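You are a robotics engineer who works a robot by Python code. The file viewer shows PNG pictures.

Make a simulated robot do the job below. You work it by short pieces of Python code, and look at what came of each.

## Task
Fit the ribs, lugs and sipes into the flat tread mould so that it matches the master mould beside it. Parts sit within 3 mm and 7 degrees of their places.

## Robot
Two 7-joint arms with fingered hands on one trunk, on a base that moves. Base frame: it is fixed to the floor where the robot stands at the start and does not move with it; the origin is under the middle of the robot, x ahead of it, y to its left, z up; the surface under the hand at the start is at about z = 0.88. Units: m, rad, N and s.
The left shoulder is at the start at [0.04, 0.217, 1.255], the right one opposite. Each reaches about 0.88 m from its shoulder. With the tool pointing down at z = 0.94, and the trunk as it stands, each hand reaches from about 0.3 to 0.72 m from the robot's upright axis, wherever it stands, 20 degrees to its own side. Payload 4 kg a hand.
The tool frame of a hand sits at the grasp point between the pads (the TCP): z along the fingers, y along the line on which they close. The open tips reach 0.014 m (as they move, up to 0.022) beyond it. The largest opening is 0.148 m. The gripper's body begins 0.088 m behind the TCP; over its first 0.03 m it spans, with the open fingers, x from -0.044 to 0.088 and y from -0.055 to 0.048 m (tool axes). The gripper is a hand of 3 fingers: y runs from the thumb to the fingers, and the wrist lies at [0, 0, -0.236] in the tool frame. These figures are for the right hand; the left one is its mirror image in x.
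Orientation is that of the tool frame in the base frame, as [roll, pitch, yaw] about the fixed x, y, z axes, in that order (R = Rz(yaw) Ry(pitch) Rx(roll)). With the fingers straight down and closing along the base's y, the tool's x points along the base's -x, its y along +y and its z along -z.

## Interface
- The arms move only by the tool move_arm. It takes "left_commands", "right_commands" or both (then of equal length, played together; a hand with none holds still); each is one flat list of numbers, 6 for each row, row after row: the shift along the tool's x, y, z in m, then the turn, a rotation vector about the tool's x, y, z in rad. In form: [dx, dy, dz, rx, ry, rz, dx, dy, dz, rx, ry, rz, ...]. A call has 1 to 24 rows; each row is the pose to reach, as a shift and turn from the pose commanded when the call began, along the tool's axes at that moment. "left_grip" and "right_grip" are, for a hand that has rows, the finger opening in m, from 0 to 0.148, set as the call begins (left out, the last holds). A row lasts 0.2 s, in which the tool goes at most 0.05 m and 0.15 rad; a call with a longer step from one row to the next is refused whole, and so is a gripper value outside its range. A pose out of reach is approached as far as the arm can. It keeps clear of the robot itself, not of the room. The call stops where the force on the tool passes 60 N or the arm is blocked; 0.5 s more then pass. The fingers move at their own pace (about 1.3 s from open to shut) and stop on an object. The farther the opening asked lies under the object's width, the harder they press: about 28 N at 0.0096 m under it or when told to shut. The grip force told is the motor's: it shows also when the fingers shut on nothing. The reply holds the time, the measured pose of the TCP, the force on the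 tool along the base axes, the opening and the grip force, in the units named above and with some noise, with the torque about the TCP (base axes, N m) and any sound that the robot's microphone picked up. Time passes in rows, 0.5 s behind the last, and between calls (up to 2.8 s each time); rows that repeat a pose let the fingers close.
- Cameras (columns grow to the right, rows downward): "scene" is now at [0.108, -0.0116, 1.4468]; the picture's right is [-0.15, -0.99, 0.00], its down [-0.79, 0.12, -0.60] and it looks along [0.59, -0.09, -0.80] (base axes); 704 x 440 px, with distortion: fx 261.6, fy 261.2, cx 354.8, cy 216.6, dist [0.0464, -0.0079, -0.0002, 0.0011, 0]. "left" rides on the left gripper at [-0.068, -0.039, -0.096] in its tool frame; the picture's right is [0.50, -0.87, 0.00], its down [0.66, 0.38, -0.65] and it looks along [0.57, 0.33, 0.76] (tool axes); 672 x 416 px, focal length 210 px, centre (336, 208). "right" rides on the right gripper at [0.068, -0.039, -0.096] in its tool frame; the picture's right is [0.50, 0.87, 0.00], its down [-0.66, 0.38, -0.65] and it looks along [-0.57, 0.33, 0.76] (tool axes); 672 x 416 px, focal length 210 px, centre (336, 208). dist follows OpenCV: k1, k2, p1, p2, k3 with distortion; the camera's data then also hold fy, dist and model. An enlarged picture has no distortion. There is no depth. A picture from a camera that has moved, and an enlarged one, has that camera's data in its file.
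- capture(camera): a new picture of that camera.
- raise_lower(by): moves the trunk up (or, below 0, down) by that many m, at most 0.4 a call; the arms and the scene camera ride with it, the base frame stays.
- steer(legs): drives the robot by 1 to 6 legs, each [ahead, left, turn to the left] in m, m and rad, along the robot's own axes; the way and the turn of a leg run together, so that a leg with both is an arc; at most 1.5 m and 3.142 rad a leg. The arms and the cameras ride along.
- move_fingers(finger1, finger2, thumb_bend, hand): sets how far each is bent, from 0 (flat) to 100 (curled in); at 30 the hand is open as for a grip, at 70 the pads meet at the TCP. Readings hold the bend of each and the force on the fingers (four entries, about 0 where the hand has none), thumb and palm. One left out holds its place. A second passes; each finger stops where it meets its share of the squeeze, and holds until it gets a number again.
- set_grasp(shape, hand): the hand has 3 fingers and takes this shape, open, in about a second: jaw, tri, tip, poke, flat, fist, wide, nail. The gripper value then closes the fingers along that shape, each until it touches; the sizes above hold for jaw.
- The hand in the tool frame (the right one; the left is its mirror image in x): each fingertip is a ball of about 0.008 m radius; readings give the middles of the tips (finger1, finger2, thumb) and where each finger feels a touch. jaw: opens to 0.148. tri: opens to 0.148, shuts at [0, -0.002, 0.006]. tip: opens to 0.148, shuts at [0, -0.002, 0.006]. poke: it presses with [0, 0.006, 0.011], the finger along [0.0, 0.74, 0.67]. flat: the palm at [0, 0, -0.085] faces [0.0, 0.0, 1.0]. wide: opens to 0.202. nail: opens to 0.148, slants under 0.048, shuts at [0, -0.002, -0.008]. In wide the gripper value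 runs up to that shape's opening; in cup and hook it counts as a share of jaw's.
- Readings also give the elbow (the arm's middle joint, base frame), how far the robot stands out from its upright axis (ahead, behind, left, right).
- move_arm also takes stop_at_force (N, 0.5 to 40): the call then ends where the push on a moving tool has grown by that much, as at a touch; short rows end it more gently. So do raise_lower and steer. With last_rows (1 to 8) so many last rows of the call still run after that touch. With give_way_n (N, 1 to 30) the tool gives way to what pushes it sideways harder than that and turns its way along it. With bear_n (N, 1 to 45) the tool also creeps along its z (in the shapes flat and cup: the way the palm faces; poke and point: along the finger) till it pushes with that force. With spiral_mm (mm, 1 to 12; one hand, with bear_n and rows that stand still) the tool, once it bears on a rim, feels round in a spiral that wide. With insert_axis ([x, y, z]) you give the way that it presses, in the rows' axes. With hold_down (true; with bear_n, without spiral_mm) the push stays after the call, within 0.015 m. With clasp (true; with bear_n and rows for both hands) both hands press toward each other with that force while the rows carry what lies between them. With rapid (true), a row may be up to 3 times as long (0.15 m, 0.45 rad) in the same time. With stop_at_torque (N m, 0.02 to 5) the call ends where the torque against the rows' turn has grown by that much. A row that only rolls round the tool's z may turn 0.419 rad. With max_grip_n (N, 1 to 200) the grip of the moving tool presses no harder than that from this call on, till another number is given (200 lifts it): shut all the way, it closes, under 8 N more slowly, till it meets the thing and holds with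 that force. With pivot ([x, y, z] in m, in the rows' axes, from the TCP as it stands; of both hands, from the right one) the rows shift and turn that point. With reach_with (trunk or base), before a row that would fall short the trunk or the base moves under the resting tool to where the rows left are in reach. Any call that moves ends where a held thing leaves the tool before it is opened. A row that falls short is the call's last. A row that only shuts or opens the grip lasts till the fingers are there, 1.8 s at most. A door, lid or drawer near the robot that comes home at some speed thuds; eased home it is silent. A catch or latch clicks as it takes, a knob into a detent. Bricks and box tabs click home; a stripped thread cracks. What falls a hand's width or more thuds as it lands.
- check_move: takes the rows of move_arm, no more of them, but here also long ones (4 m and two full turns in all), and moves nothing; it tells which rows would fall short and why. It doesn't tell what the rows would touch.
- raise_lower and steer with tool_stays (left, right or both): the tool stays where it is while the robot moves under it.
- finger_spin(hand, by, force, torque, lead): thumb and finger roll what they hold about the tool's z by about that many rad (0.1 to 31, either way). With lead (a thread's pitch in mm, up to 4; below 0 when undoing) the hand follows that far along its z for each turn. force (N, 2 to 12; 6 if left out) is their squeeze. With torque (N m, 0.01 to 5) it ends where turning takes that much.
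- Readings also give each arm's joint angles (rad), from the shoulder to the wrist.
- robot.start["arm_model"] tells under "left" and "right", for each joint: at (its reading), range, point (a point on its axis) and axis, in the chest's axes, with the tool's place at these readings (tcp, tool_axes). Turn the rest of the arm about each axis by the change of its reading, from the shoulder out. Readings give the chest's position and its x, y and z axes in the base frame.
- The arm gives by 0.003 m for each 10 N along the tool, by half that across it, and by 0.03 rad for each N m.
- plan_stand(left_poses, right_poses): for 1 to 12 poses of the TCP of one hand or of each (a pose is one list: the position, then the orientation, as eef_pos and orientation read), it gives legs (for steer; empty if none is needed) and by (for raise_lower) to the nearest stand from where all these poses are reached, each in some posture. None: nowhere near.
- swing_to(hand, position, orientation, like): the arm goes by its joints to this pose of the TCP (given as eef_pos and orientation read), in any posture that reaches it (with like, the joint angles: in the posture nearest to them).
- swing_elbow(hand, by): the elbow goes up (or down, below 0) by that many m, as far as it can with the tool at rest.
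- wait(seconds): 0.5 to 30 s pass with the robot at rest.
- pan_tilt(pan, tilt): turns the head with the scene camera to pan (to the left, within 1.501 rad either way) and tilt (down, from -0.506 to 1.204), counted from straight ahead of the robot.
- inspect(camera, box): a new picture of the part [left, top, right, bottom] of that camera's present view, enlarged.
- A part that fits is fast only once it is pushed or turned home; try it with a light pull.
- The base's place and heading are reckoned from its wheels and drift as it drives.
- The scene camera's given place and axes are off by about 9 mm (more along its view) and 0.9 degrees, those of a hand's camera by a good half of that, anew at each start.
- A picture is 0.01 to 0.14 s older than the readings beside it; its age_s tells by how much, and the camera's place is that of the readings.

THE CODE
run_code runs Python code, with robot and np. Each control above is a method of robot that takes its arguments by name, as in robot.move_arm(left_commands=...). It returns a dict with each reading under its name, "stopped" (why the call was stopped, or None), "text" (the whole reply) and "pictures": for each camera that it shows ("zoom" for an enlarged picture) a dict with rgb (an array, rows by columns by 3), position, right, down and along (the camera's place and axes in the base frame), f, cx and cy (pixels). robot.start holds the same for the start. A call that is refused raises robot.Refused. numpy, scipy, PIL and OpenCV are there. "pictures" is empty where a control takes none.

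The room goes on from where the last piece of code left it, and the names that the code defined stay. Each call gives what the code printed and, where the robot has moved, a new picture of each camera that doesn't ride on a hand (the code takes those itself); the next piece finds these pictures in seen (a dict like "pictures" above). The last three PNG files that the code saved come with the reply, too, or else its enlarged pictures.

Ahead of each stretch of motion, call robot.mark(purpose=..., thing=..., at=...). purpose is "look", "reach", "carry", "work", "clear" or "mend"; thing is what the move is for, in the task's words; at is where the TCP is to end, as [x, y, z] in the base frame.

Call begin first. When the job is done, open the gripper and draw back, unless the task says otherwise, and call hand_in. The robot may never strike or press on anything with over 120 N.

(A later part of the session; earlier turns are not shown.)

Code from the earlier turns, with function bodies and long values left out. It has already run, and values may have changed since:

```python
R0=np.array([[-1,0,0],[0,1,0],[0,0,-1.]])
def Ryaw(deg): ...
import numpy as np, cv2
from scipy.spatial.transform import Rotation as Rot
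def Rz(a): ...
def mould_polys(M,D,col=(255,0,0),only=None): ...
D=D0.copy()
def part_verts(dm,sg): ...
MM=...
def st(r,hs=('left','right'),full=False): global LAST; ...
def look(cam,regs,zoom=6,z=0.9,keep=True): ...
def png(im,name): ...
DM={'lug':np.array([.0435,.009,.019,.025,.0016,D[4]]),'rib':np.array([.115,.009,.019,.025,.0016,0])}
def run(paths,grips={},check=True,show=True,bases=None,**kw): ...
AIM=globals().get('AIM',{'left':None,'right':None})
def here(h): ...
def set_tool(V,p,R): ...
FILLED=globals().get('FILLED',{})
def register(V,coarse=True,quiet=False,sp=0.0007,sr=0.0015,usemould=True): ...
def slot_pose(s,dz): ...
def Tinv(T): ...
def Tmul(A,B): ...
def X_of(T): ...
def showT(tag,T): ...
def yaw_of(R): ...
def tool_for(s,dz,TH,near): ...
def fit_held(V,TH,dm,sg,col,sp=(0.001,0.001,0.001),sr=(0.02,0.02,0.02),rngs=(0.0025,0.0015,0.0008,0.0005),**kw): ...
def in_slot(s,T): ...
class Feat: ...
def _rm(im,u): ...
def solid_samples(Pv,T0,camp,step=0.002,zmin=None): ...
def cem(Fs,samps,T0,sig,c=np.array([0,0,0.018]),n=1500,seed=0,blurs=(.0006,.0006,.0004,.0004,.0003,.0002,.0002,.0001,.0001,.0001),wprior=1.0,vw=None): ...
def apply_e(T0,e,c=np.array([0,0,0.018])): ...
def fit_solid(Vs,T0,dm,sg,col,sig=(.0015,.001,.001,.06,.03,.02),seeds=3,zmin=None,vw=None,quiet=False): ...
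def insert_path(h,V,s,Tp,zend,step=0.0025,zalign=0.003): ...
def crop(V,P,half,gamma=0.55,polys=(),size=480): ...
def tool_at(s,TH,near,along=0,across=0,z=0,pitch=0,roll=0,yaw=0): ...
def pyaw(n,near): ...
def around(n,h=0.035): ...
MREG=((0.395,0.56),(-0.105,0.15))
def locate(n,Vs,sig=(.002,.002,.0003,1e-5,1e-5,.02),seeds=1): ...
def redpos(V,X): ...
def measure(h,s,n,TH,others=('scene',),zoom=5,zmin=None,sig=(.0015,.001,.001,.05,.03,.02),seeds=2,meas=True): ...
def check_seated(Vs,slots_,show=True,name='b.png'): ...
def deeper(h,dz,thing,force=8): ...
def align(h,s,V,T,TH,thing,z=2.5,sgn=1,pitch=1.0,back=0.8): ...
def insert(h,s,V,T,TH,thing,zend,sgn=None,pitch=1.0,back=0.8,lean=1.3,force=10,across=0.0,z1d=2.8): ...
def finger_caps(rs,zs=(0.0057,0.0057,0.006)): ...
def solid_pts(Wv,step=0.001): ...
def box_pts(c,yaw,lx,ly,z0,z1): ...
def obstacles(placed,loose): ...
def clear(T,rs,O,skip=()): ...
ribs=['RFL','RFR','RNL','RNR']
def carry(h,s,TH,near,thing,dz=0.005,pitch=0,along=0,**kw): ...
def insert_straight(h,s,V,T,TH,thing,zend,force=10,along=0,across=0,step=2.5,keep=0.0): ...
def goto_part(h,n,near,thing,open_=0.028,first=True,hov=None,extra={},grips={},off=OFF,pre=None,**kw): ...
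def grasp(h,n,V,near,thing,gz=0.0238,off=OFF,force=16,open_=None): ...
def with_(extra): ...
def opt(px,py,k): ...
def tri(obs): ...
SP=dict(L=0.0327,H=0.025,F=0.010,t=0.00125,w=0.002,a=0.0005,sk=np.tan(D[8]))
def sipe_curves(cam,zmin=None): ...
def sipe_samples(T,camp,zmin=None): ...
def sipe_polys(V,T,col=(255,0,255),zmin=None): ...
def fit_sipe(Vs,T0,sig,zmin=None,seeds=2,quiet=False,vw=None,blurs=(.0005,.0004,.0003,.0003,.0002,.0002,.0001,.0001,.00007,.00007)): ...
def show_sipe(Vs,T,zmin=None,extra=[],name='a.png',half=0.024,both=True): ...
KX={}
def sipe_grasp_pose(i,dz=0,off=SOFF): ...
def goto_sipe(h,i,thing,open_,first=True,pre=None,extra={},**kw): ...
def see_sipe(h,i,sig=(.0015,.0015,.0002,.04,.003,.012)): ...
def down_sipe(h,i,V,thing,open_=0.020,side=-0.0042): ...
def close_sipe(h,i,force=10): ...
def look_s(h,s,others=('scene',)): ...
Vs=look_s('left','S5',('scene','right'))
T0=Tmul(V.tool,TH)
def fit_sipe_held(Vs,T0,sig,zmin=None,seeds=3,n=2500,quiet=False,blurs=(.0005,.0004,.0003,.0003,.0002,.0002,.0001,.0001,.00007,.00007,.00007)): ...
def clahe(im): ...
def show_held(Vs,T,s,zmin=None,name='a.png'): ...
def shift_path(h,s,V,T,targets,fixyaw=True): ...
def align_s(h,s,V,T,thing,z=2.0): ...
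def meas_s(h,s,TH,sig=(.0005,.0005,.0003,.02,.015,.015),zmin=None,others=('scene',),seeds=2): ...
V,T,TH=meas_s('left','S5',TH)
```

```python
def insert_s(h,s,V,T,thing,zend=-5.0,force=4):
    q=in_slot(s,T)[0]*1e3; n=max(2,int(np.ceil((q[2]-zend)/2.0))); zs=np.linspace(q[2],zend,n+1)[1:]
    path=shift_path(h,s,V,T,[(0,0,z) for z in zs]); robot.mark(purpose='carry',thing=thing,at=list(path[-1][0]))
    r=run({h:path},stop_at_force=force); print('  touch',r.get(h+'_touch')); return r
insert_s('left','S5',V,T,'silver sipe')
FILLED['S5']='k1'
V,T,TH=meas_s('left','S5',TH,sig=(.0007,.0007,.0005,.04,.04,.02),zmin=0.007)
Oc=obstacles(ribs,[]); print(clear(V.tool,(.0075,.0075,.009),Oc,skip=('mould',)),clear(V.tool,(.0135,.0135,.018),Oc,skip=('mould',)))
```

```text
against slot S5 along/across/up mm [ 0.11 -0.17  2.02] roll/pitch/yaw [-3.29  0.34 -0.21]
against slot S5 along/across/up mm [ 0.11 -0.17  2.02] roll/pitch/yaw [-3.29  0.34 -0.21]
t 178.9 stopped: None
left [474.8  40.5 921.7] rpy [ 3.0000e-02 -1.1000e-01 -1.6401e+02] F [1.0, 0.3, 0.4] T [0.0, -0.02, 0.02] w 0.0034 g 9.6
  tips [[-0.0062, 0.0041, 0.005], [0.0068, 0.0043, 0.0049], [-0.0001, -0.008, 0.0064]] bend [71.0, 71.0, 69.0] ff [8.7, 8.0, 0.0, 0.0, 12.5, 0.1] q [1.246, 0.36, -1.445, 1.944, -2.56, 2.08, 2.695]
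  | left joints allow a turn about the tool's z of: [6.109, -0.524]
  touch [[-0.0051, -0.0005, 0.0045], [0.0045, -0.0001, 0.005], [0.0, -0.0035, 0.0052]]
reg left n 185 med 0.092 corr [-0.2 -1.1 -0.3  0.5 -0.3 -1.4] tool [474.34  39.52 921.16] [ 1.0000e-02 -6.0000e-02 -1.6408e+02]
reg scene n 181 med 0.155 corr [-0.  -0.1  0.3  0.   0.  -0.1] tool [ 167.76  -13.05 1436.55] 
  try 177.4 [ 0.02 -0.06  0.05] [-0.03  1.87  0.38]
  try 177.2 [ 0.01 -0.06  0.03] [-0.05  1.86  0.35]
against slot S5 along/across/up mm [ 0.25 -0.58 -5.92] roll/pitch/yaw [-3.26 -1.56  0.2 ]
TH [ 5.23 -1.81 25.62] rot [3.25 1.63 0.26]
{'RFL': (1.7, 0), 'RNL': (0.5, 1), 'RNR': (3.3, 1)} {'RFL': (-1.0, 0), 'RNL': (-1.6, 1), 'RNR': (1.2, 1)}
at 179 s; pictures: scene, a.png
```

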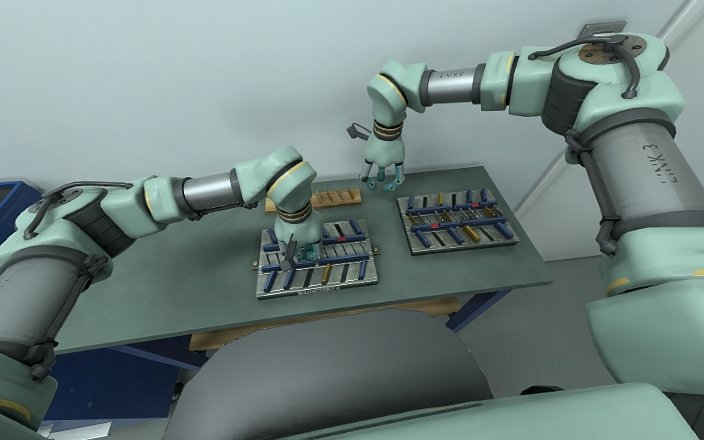

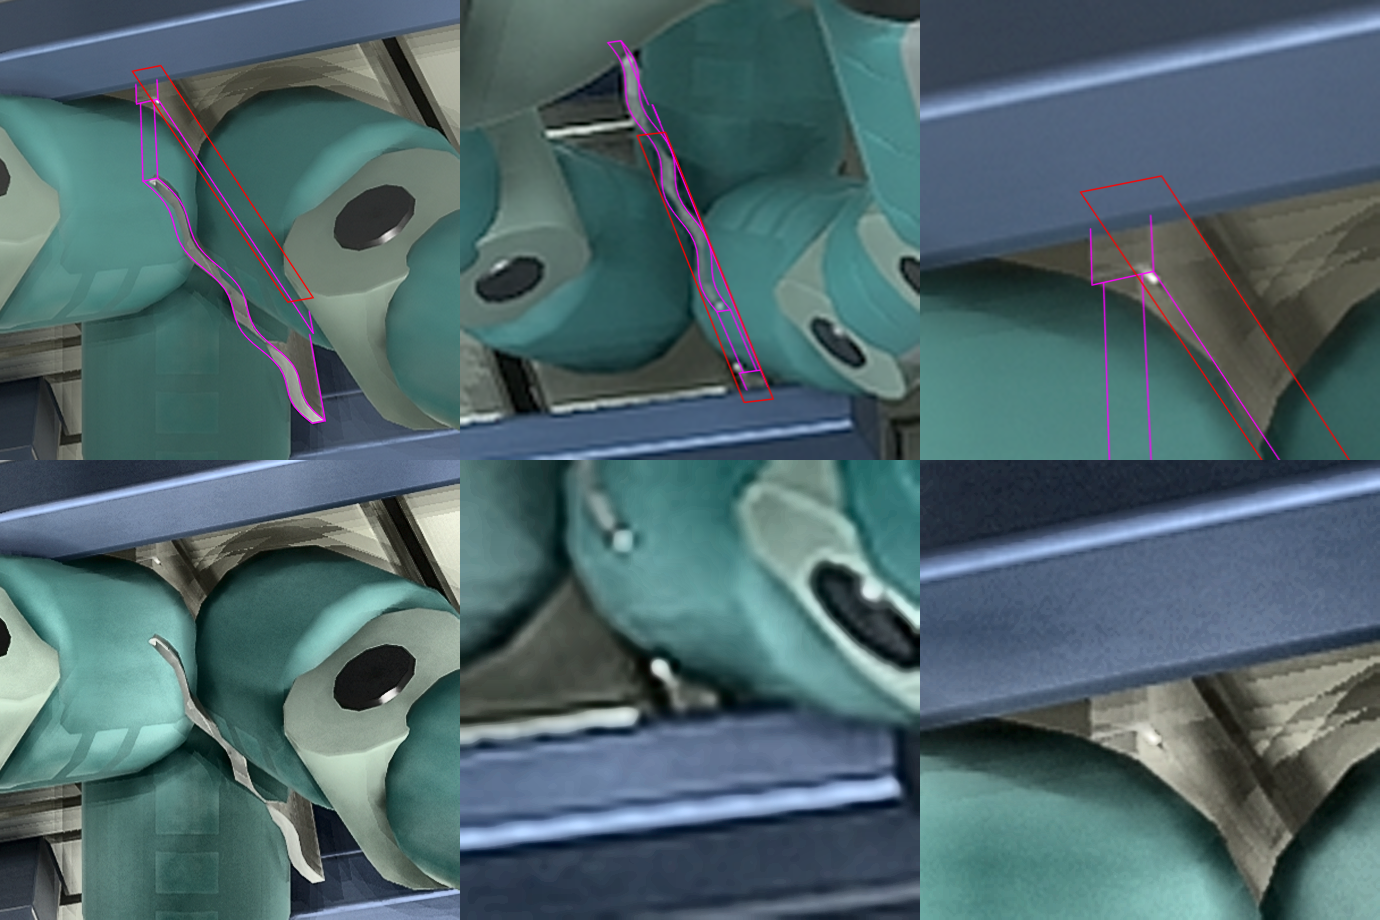

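```python
def release_s(h,s,V,thing,f=67,th=64):
    robot.mark(purpose='clear',thing=thing,at=list(V.tool[0]))
    r=robot.move_fingers(finger1=f,finger2=f,thumb_bend=th,hand=h); st(r,(h,),True); print('  touch',r.get(h+'_touch'))
    Vs=look_s(h,s,('scene',)); p,R=slot_pose(s,-0.008)
    T=fit_sipe_held(Vs,(p,R),(.0004,.0008,.0015,.05,.02,.01),zmin=0.011,seeds=2); in_slot(s,T); show_held(Vs,T,s,0.010); return Vs[0],T
V,T=release_s('left','S5',V,'silver sipe')
```

```text
t 180.3 stopped: None
left [474.8  41.  921.7] rpy [ 3.0000e-02 -1.1000e-01 -1.6401e+02] F [0.0, 0.2, 0.6] T [0.01, 0.04, 0.01] w 0.0136 g 0.2
  tips [[-0.0118, 0.0075, 0.0059], [0.0111, 0.0065, 0.005], [0.0, -0.019, 0.0063]] bend [67.0, 68.0, 64.0] ff [1.2, 0.2, 0.0, 0.0, 0.0, 0.0] q [1.246, 0.361, -1.443, 1.946, -2.559, 2.079, 2.693]
  touch [[-0.0234, 0.0064, 0.0041], None, None]
reg left n 185 med 0.097 corr [-0.3 -1.  -0.3  0.5 -0.4 -1.2] tool [474.25  40.05 921.21] [ 3.0000e-02 -7.0000e-02 -1.6406e+02]
reg scene n 184 med 0.189 corr [-0.1 -0.   0.3 -0.   0.1 -0.2] tool [ 167.61  -13.15 1436.54] 
  try 262.5 [ 0.16  1.02 -1.58] [-4.29 -0.72 -0.38]
  try 262.5 [ 0.15  1.02 -1.58] [-4.29 -0.72 -0.38]
against slot S5 along/across/up mm [ 0.4  -0.47 -9.52] roll/pitch/yaw [-4.29 -0.72 -0.38]
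at 180 s; pictures: scene, a.png
```

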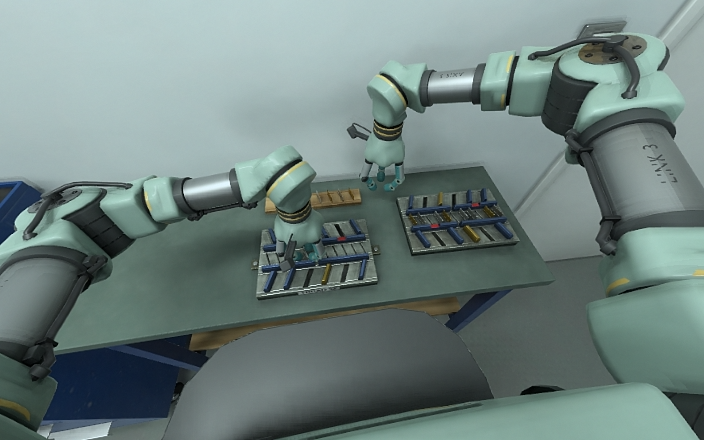

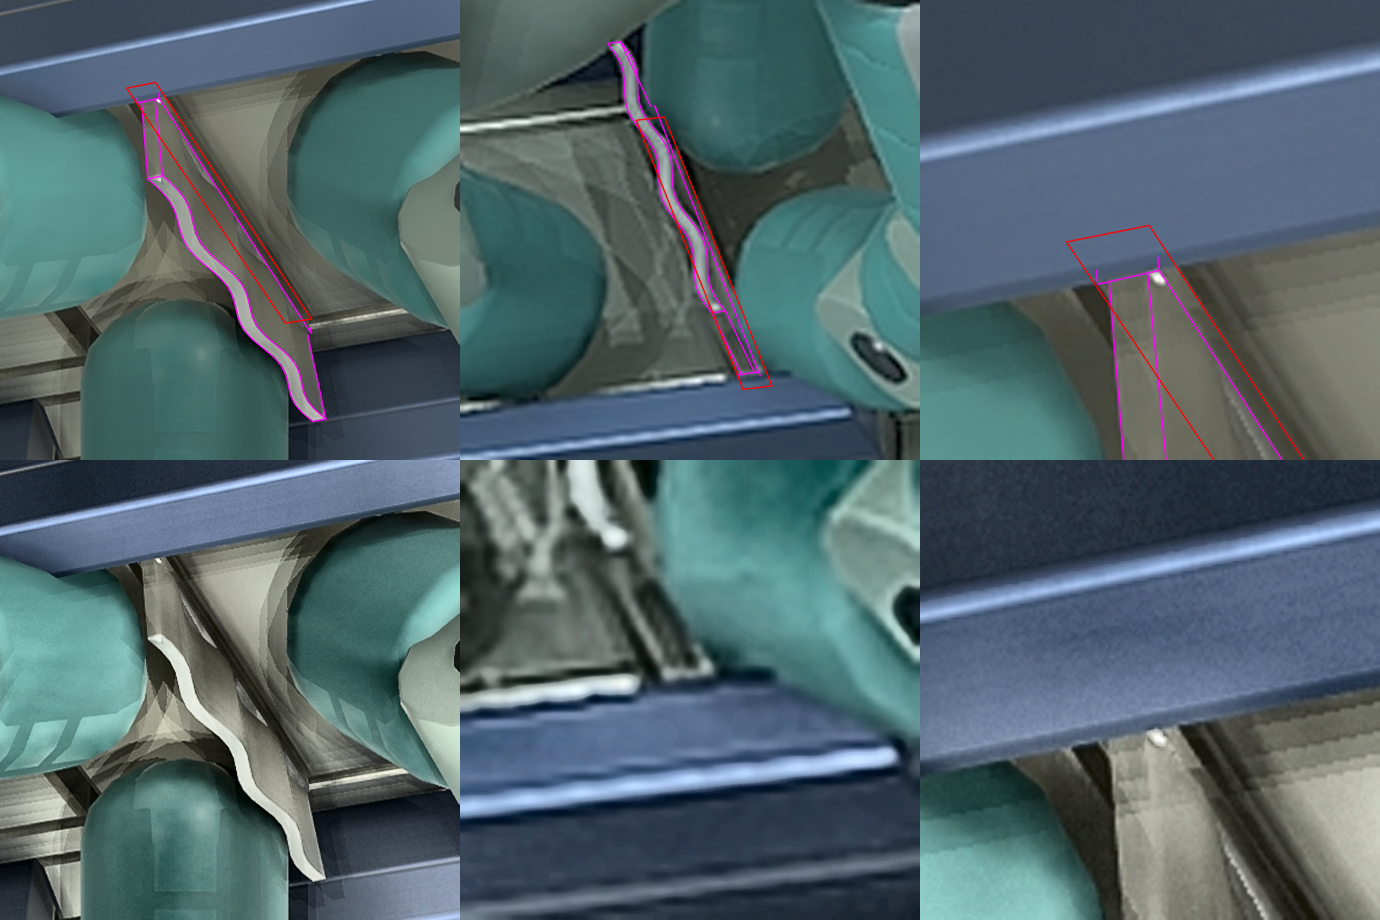

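```python
goto_sipe('left',2,'silver sipe',None,first=False,up=0.018)
V=see_sipe('left',2)
```

```text
rows 9
t 182.7 stopped: None
left [651.7  90.  930.7] rpy [-9.0000e-02 -2.9000e-01 -1.6447e+02] F [0.5, -0.4, 0.3] T [0.01, -0.01, -0.01] w 0.0143 g 0.2
  tips [[-0.0118, 0.0074, 0.0051], [0.0111, 0.0065, 0.005], [0.0, -0.019, 0.0063]] bend [67.0, 67.0, 64.0] ff [0.0, 0.0, 0.0, 0.1, 0.1, 0.0] q [1.37, 0.288, -1.44, 1.204, -2.389, 1.904, 2.133]
  | left joints allow a turn about the tool's z of: [5.236, -1.047]
  try 122.0 [-0.31 -0.16  0.11] [ 0.75 -0.06  0.35]
  try 122.0 [-0.3  -0.17  0.1 ] [ 0.76 -0.07  0.35]
tool [652.02  90.48 930.34] [-2.0000e-02 -2.5000e-01 -1.6483e+02] aim [651.89  89.44 931.95]
sipe in tool [ 3.29 -1.57 46.26] rot [-0.13  0.27  0.02]
  top in tool [ 3.18 -1.51 21.26]
at 183 s; pictures: scene, a.png
```

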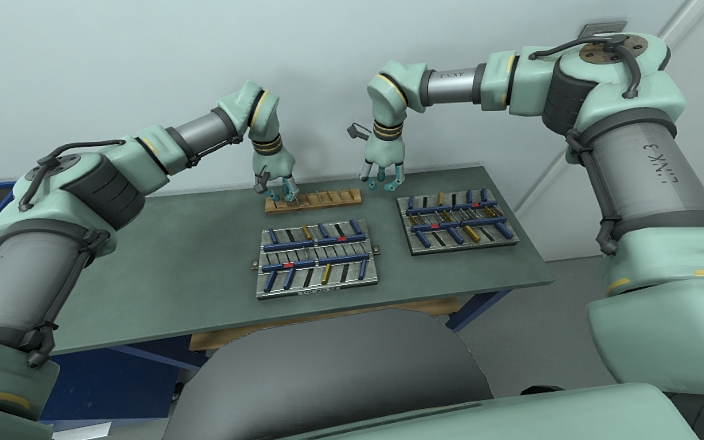

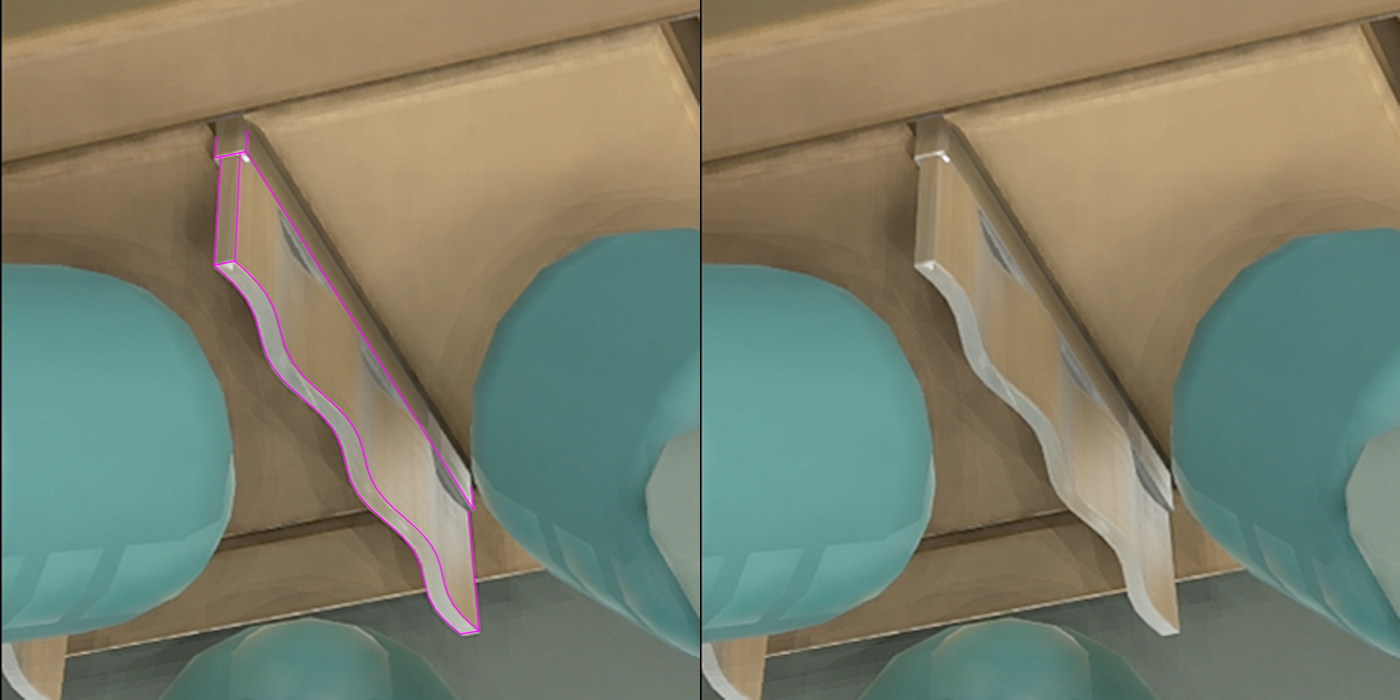

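```python
import inspect
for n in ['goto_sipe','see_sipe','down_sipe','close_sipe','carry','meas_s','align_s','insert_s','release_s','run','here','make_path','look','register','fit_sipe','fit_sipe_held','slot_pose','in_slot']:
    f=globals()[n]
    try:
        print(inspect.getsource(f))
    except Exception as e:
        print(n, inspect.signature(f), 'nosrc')
print(V.TH if hasattr(V,'TH') else None, here('left'), here('right'))
print(FILLED)
```

```text
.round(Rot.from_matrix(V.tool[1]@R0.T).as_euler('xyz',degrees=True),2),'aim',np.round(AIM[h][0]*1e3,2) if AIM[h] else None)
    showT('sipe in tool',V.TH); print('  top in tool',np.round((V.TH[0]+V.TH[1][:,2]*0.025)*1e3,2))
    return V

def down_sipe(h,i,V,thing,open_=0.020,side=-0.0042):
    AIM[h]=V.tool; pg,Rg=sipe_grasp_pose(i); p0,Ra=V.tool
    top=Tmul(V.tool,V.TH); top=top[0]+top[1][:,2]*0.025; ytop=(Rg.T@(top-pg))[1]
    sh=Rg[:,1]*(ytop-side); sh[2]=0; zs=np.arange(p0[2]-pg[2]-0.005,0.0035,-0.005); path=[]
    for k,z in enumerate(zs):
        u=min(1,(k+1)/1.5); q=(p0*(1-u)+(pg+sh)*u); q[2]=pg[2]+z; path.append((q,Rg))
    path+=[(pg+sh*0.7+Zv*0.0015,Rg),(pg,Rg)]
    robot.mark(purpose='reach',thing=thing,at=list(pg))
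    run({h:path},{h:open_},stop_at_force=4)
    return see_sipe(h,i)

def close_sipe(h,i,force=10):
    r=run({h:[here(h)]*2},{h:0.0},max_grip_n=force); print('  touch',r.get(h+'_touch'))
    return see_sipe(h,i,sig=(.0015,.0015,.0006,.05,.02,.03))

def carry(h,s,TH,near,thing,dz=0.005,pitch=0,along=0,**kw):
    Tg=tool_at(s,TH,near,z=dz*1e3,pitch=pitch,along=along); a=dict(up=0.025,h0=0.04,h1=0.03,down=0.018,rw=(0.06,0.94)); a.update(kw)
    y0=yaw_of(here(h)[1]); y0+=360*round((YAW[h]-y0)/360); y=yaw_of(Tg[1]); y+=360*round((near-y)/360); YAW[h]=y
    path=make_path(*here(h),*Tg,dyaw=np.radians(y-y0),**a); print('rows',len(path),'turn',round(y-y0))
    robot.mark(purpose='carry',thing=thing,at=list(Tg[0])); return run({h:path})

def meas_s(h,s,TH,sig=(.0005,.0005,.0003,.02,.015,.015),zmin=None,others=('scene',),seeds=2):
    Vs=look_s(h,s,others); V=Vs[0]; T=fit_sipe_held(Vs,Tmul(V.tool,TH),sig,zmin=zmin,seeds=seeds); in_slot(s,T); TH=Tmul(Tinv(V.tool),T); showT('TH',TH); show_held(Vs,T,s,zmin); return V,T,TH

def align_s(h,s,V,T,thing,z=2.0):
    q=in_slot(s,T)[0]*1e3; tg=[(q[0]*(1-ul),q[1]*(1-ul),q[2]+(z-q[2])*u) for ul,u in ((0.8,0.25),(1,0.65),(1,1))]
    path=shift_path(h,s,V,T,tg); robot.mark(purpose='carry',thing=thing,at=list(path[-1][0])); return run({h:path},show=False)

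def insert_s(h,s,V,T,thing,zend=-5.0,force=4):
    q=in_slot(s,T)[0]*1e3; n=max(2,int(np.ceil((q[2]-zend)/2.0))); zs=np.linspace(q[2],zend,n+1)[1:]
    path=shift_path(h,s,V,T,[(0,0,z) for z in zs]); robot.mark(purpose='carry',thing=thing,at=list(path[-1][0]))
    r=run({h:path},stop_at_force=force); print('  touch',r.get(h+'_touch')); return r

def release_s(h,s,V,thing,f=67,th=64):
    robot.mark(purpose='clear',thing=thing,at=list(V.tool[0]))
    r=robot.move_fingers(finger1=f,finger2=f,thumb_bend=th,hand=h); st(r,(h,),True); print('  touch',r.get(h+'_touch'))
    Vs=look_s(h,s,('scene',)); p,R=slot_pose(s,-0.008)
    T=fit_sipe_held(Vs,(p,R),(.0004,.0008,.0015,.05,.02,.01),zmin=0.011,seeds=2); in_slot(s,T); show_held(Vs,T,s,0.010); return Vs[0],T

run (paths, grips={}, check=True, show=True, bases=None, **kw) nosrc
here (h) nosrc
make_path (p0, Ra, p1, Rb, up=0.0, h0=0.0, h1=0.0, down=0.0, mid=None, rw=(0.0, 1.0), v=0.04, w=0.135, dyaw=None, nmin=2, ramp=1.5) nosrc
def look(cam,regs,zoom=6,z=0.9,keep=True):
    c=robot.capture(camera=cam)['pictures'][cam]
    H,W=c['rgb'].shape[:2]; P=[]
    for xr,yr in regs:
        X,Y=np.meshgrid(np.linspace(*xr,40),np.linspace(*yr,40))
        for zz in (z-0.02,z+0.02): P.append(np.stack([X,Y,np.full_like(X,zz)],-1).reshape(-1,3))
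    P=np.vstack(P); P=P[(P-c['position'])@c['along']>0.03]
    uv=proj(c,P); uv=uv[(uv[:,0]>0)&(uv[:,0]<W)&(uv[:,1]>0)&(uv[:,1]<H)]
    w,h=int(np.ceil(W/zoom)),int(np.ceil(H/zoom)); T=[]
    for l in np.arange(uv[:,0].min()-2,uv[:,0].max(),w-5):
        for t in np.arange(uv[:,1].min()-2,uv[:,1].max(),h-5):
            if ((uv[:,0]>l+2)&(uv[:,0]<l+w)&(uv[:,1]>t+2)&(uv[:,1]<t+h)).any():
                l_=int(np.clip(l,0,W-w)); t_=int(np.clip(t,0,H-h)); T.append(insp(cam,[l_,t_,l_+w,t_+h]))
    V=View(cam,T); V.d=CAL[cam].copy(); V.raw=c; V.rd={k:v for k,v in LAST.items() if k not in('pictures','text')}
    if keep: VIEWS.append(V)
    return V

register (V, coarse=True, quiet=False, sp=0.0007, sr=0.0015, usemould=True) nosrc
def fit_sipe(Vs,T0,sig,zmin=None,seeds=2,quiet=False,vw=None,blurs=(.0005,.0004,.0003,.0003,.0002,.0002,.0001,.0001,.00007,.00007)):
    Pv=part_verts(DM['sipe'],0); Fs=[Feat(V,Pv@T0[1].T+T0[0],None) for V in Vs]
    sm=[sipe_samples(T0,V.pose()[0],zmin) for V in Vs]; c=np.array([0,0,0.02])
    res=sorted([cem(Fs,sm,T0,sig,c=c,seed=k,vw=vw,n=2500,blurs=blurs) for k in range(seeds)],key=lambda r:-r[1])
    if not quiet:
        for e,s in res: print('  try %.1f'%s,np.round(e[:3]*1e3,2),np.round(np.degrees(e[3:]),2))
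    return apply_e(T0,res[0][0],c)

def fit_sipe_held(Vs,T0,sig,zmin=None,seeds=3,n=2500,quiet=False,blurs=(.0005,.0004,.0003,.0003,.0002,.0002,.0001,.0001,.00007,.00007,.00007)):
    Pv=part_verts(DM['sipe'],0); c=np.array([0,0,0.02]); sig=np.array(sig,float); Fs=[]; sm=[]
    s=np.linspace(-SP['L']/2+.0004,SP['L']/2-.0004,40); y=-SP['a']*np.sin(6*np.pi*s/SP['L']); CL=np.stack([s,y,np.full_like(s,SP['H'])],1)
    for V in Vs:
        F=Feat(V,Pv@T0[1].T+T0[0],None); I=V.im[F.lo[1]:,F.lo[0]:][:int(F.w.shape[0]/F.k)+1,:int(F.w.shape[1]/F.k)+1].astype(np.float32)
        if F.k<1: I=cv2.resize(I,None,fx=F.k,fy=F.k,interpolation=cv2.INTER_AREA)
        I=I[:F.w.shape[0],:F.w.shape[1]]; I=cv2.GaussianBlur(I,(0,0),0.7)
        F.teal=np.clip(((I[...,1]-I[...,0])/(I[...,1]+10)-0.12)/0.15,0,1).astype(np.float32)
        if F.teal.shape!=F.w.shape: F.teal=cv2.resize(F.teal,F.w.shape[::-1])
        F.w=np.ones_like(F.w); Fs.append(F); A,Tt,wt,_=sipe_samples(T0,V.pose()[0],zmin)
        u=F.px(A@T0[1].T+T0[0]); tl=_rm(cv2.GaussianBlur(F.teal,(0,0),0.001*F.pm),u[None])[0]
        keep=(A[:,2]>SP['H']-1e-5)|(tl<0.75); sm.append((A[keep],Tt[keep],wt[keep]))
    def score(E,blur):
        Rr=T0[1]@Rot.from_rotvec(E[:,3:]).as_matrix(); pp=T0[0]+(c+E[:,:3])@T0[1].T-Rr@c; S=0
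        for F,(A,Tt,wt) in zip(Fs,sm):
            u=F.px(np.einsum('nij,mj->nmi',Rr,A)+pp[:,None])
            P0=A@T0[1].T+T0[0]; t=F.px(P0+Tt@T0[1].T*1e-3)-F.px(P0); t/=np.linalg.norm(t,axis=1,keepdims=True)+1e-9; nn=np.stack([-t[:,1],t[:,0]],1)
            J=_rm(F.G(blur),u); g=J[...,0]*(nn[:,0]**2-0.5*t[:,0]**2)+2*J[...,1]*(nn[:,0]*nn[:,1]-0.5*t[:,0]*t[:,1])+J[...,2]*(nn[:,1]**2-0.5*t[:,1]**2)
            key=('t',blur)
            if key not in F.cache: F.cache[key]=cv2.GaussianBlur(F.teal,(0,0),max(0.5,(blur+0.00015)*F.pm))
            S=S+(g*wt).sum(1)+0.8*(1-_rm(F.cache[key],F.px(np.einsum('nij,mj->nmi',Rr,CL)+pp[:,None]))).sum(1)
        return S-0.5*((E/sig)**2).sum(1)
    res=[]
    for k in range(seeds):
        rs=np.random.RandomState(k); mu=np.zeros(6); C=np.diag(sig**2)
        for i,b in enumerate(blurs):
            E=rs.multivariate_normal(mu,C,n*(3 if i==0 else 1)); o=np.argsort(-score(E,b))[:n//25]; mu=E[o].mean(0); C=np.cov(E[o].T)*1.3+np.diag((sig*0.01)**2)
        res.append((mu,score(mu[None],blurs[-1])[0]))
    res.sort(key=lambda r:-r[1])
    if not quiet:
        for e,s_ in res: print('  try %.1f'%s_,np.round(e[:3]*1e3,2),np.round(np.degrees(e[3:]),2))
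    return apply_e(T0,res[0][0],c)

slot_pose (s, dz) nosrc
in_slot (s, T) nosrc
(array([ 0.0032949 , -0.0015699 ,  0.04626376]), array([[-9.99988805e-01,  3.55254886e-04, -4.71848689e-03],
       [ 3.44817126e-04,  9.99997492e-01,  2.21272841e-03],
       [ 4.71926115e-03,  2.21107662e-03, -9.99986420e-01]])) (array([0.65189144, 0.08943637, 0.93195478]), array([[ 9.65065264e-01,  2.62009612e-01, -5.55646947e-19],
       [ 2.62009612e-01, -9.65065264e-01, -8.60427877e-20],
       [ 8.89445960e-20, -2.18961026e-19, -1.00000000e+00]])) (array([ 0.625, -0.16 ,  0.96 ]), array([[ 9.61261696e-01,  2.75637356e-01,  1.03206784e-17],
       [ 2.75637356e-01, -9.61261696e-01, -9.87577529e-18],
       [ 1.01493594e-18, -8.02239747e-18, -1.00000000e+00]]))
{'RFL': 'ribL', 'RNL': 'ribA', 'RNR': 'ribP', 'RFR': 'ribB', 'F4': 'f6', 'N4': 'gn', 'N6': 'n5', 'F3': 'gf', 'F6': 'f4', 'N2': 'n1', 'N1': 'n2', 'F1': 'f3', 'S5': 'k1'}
at 183 s; pictures: none, as the robot has not moved
```

```python
V=down_sipe('left',2,V,'silver sipe')
```

```text
t 184.3 stopped: None
left [652.8  89.2 910.3] rpy [ 9.0000e-02  0.0000e+00 -1.6453e+02] F [0.5, 0.4, 0.5] T [-0.02, 0.0, 0.02] w 0.0209 g 0.1
  tips [[-0.0159, 0.0092, 0.0063], [0.0145, 0.0088, 0.0056], [0.0, -0.018, 0.006]] bend [64.0, 65.0, 64.0] ff [0.1, 0.1, 0.1, 0.0, 0.1, 0.0] q [1.335, 0.279, -1.44, 1.185, -2.402, 1.868, 2.142]
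  | left joints allow a turn about the tool's z of: [5.236, -1.047]
  try 116.5 [0.06 0.09 0.12] [ 0.84 -0.08  0.28]
  try 116.4 [0.06 0.08 0.11] [ 0.85 -0.07  0.28]
tool [652.45  89.32 910.26] [ 8.0000e-02 -1.0000e-02 -1.6477e+02] aim [651.89  89.44 909.95]
sipe in tool [ 3.   -2.85 26.19] rot [-0.31  0.05 -0.04]
  top in tool [ 2.97 -2.72  1.19]
at 184 s; pictures: scene, a.png
```

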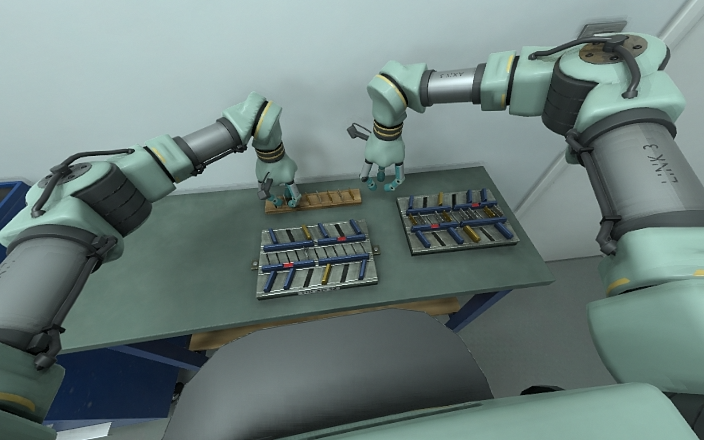

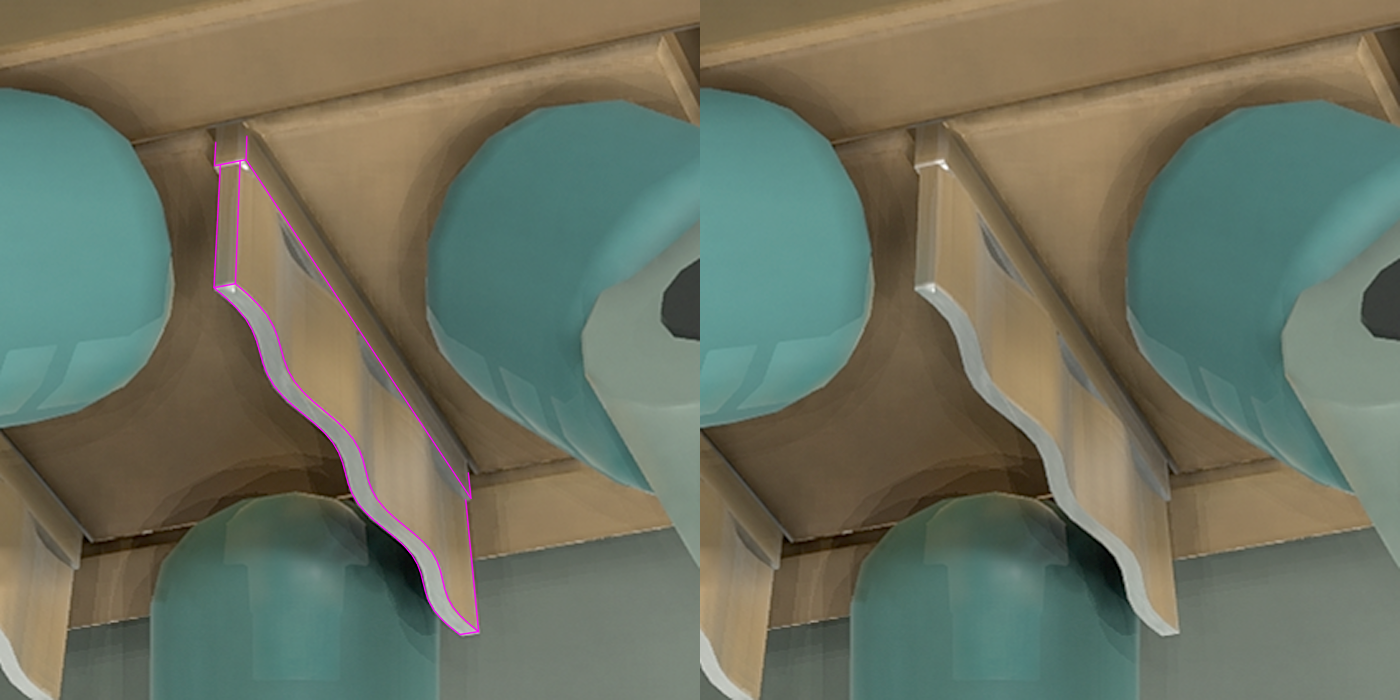

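```python
h='left'; Vpre=V
r=run({h:[here(h)]*2},{h:0.0},max_grip_n=10); print(r.get(h+'_touch'))
def held_rack(h,i,Vpre):
    c=KX[i][0]; reg=((c[0]-0.02,c[0]+0.02),(c[1]-0.012,c[1]+0.012))
    V=look(h,[reg],zoom=6); register(V,usemould=False,quiet=True)
    print('tool(reg)',np.round(V.tool[0]*1e3,2),'pre',np.round(Vpre.tool[0]*1e3,2))
    set_tool(V,*Vpre.tool)
    TH0=(np.array([Vpre.TH[0][0],-0.002,Vpre.TH[0][2]-0.0005]),Vpre.TH[1])
    T0=Tmul(V.tool,TH0)
    png(np.hstack([crop(V,T0[0]+T0[1][:,2]*0.014,0.023,gamma=0.8,polys=sipe_polys(V,T0,zmin=0.008),size=700),crop(V,T0[0]+T0[1][:,2]*0.014,0.023,gamma=0.8,size=700)]),'a.png')
    return V,TH0
V,TH=held_rack(h,2,Vpre); showT('TH',TH)
```

```text
t 185.9 stopped: None
left [652.6  89.1 910. ] rpy [ 9.0000e-02  0.0000e+00 -1.6453e+02] F [0.5, -0.1, 0.8] T [-0.02, -0.02, 0.04] w 0.0015 g 10.2
  tips [[-0.0062, 0.0041, 0.0051], [0.0061, 0.0039, 0.005], [-0.0004, -0.0085, 0.0069]] bend [70.0, 70.0, 69.0] ff [9.8, 9.4, 0.1, 0.1, 10.4, 0.0] q [1.335, 0.279, -1.44, 1.185, -2.402, 1.868, 2.142]
  | left joints allow a turn about the tool's z of: [5.236, -1.047]
[[-0.0029, 0.0015, 0.0072], [0.0025, 0.0008, 0.0062], [0.0004, -0.0037, 0.0058]]
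tool(reg) [652.29  89.52 910.  ] pre [652.45  89.32 910.26]
TH [ 3.   -2.   25.69] rot [-0.31  0.05 -0.04]
at 186 s; pictures: scene, a.png
```

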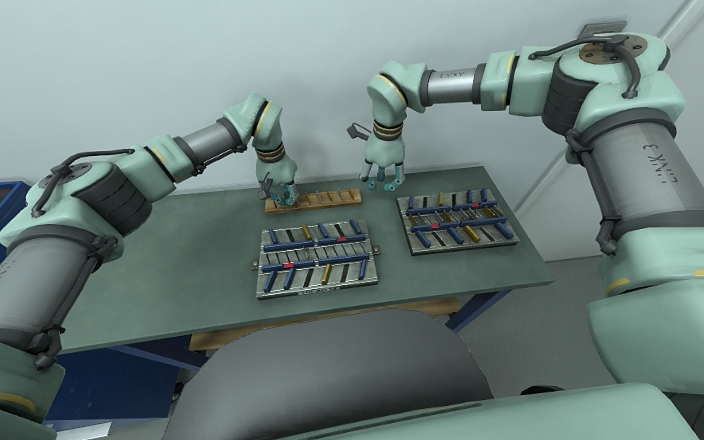

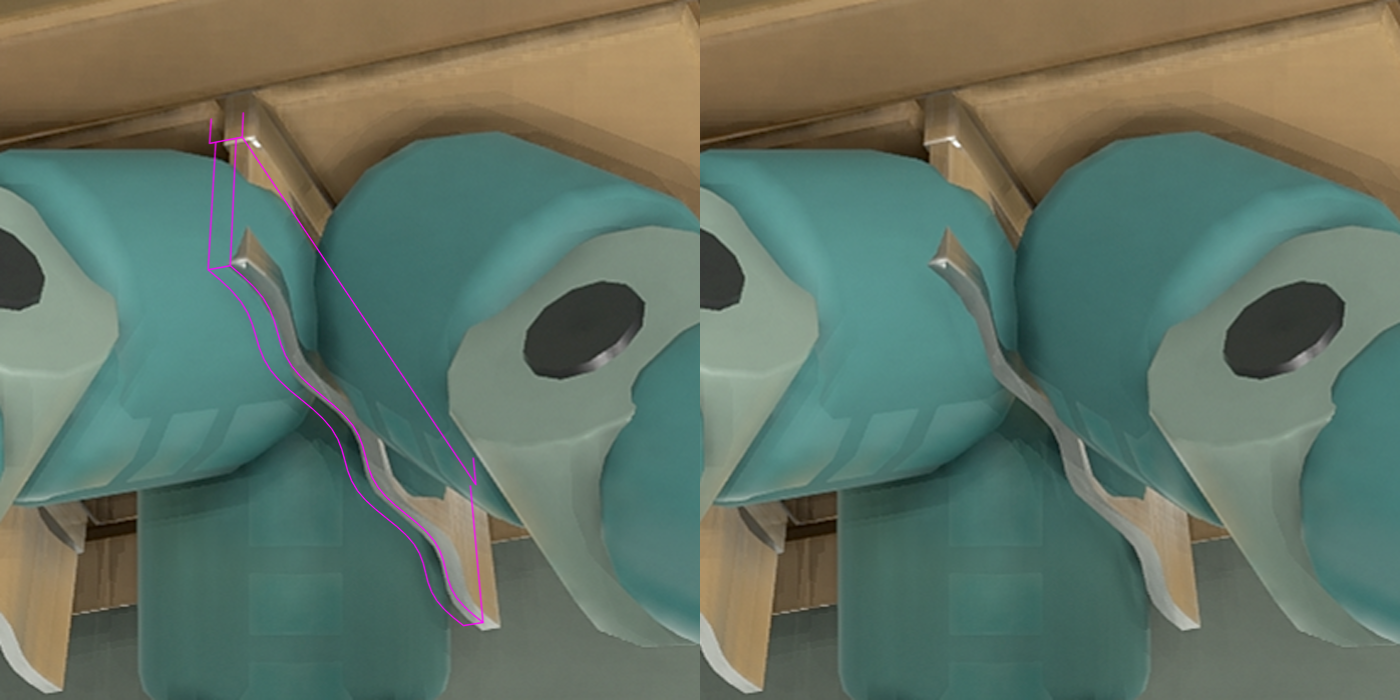

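```python
AIM[h]=Vpre.tool
TH=(np.array([0.0030,-0.0025,0.0255]),Rot.from_rotvec([-np.radians(2.5),0,0]).as_matrix()@R0)
r=carry(h,'S4',TH,196,'silver sipe',up=0.03,h0=0.03,h1=0.025,dz=0.005,down=0.02)
V,T,TH=meas_s(h,'S4',TH,sig=(.001,.0008,.0005,.05,.03,.03))
```

```text
rows 10 turn 1
t 188.4 stopped: None
left [475.5  59.7 930.3] rpy [  -2.67    0.23 -163.84] F [-0.1, -1.0, -0.2] T [-0.01, 0.03, 0.01] w 0.0009 g 10.1
  tips [[-0.006, 0.0031, 0.0053], [0.0065, 0.0028, 0.0061], [0.0003, -0.0102, 0.0058]] bend [71.0, 70.0, 69.0] ff [10.4, 8.9, 0.1, 0.0, 11.4, 0.0] q [1.272, 0.387, -1.456, 1.958, -2.557, 2.128, 2.66]
  | left joints allow a turn about the tool's z of: [6.109, -0.524]
reg left n 216 med 0.095 corr [-0.9  0.4 -0.4  0.1  0.2 -1.3] tool [475.    60.37 930.27] [  -2.63    0.24 -163.95]
reg scene n 184 med 0.165 corr [ 0.  -0.1  0.3 -0.   0.1 -0.2] tool [ 167.83  -12.99 1439.07] 
  try 260.8 [-0.77 -0.17 -0.17] [-0.12  0.81 -0.02]
  try 260.7 [-0.78 -0.16 -0.18] [-0.12  0.81 -0.03]
against slot S4 along/across/up mm [-0.85  0.35  3.32] roll/pitch/yaw [ 0.25 -1.05  0.04]
TH [ 4.06 -2.7  25.68] rot [ 2.38  0.81 -0.  ]
at 188 s; pictures: scene, a.png
```

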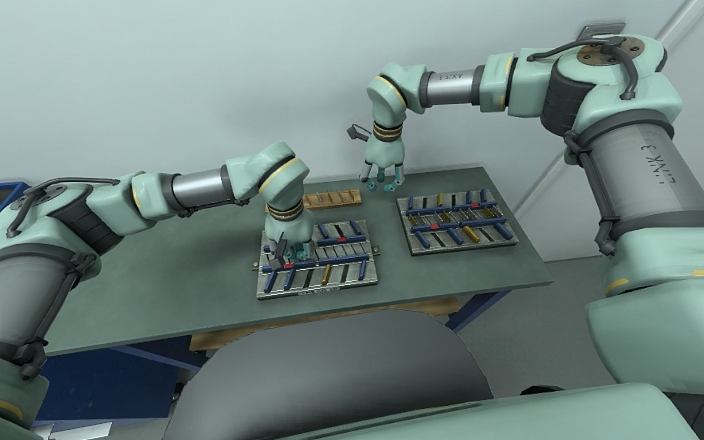

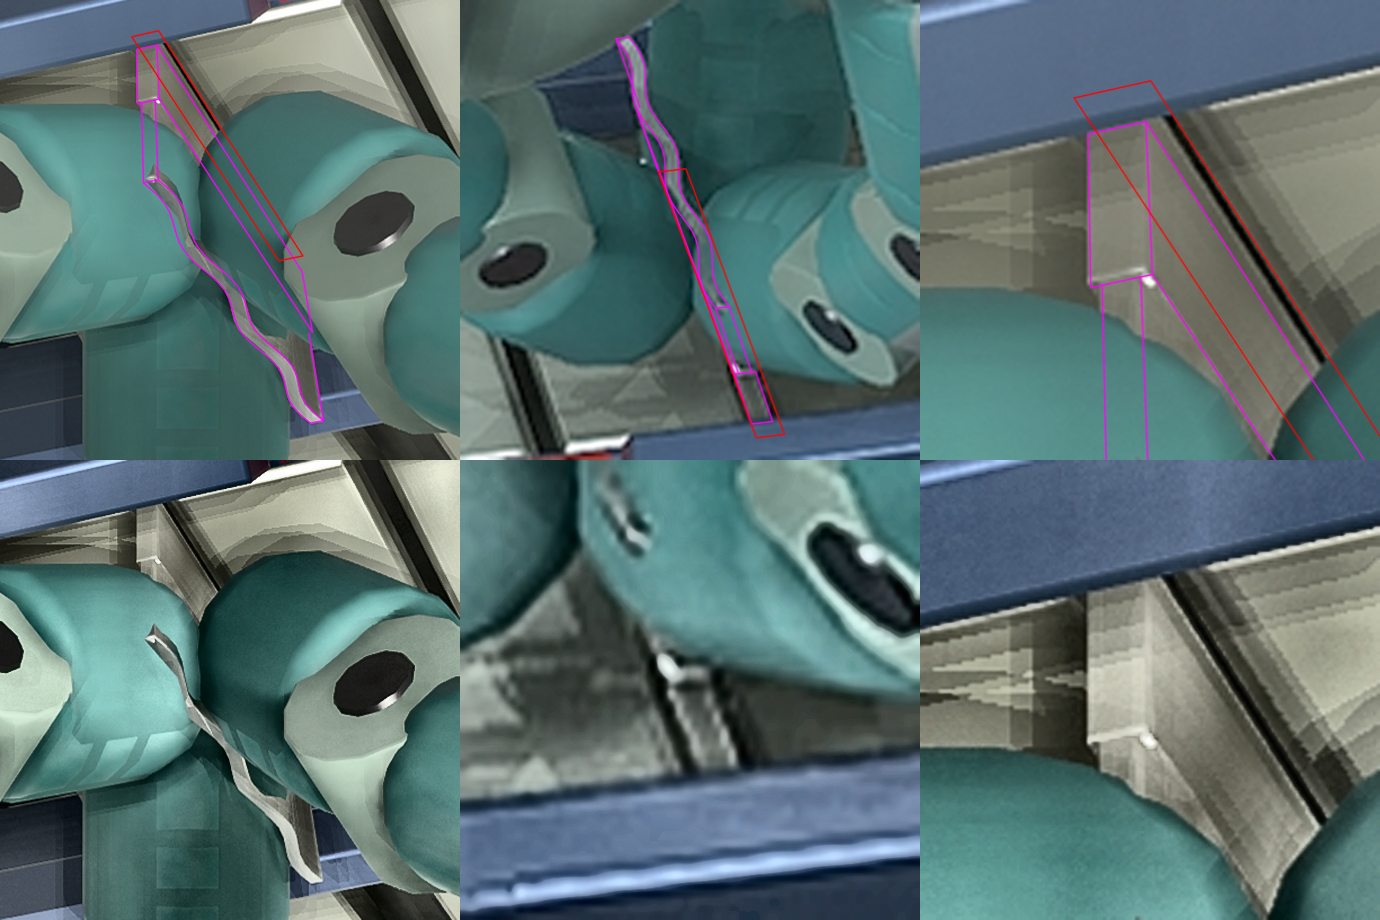

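```python
r=align_s(h,'S4',V,T,'silver sipe',z=1.8)
V,T,TH=meas_s(h,'S4',TH)
```

```text
against slot S4 along/across/up mm [-0.85  0.35  3.32] roll/pitch/yaw [ 0.25 -1.05  0.04]
against slot S4 along/across/up mm [-0.85  0.35  3.32] roll/pitch/yaw [ 0.25 -1.05  0.04]
t 189.1 stopped: None
left [475.5  60.9 930.6] rpy [  -2.38    0.17 -163.9 ] F [0.7, -0.2, 1.0] T [0.05, 0.0, -0.01] w 0.0009 g 10.1
  | left joints allow a turn about the tool's z of: [6.109, -0.524]
reg left n 221 med 0.095 corr [ 0.  -0.7 -1.3  1.3 -0.1 -1. ] tool [475.99  60.01 929.8 ] [  -2.53    0.19 -163.99]
reg scene n 185 med 0.174 corr [ 0.  -0.1  0.3 -0.   0.1 -0.2] tool [ 167.7   -13.01 1439.08] 
  try 273.1 [-0.08  0.04 -0.07] [0.17 0.25 0.06]
  try 273.0 [-0.07  0.03 -0.06] [0.18 0.28 0.06]
against slot S4 along/across/up mm [ 0.16 -0.42  2.76] roll/pitch/yaw [-0.02 -1.26  0.06]
TH [ 4.22 -2.6  25.74] rot [2.55 1.07 0.06]
at 189 s; pictures: scene, a.png
```

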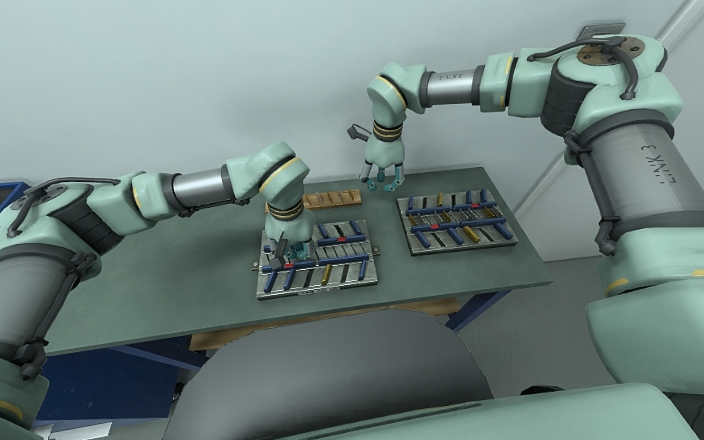

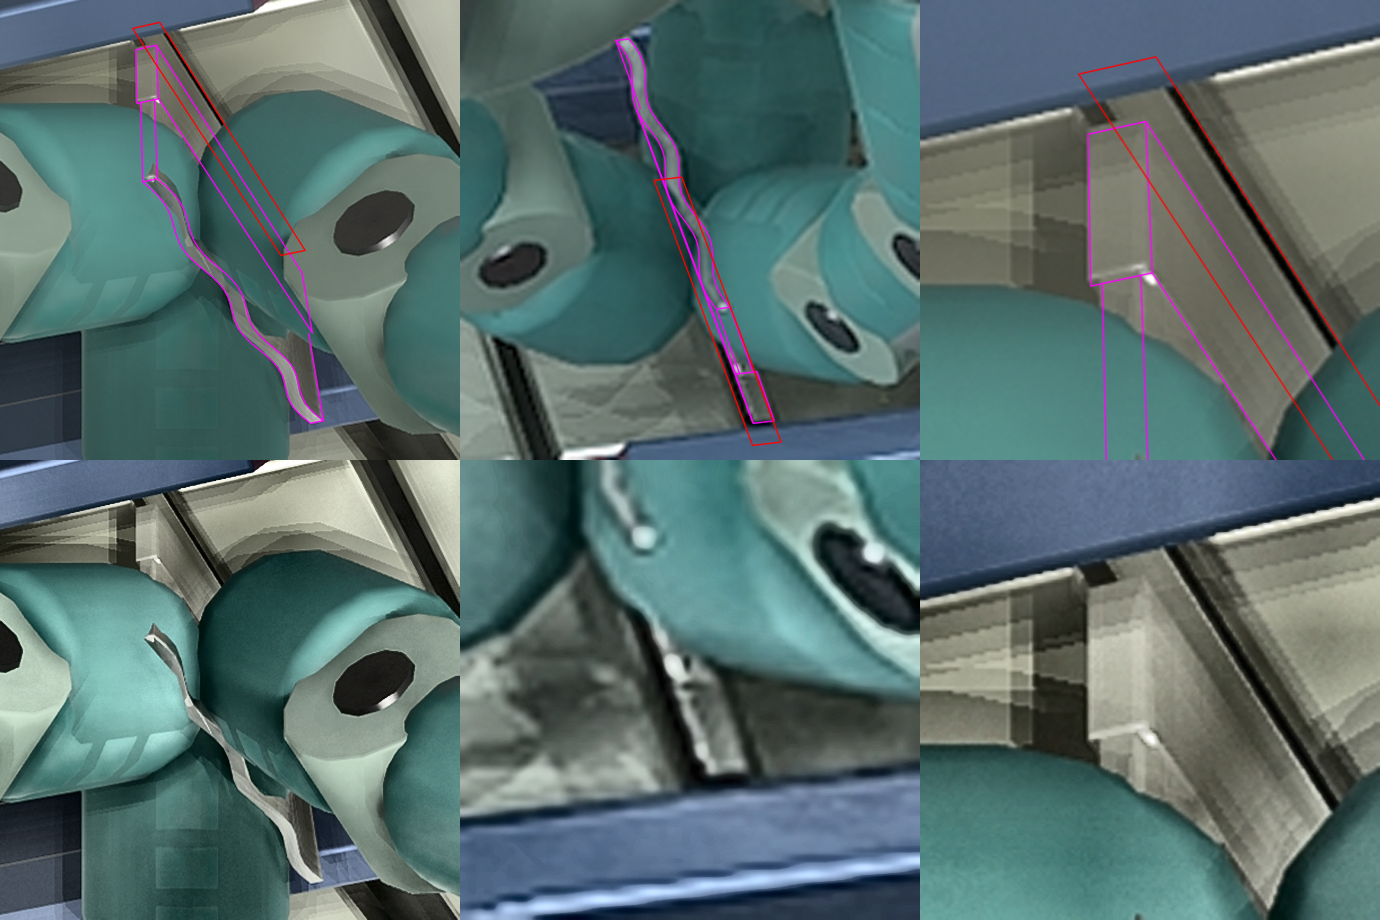

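```python
r=insert_s(h,'S4',V,T,'silver sipe',zend=-4.5); FILLED['S4']='k2'
V,T,TH=meas_s(h,'S4',TH,sig=(.0007,.0007,.0005,.04,.04,.02),zmin=0.007)
```

```text
against slot S4 along/across/up mm [ 0.16 -0.42  2.76] roll/pitch/yaw [-0.02 -1.26  0.06]
against slot S4 along/across/up mm [ 0.16 -0.42  2.76] roll/pitch/yaw [-0.02 -1.26  0.06]
t 190.4 stopped: None
left [476.4  60.5 921.1] rpy [  -2.38    0.17 -163.9 ] F [-0.8, -0.1, -0.5] T [-0.03, -0.02, 0.03] w 0.0009 g 10.4
  tips [[-0.006, 0.0031, 0.0053], [0.0058, 0.0023, 0.0055], [0.0003, -0.0102, 0.0058]] bend [71.0, 70.0, 69.0] ff [10.4, 9.2, 0.1, 0.1, 12.4, 0.0] q [1.258, 0.387, -1.461, 1.944, -2.566, 2.112, 2.656]
  | left joints allow a turn about the tool's z of: [6.109, -0.524]
  touch [[-0.0026, 0.0004, 0.0057], [0.0046, -0.0003, 0.0055], [-0.0009, -0.0046, 0.006]]
reg left n 206 med 0.099 corr [-0.3  0.2 -0.4  0.8  0.1 -1.3] tool [476.48  60.28 921.67] [  -2.47    0.21 -163.97]
reg scene n 180 med 0.137 corr [ 0.  -0.1  0.3  0.   0.  -0.1] tool [ 167.6   -13.02 1439.13] 
  try 216.8 [-0.04 -0.05 -0.1 ] [-0.45 -0.67  0.26]
  try 216.7 [-0.05 -0.05 -0.12] [-0.45 -0.66  0.27]
against slot S4 along/across/up mm [ 0.51 -0.11 -5.47] roll/pitch/yaw [ 0.37 -0.6   0.36]
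TH [ 4.03 -2.81 25.86] rot [2.1  0.38 0.31]
at 190 s; pictures: scene, a.png
```

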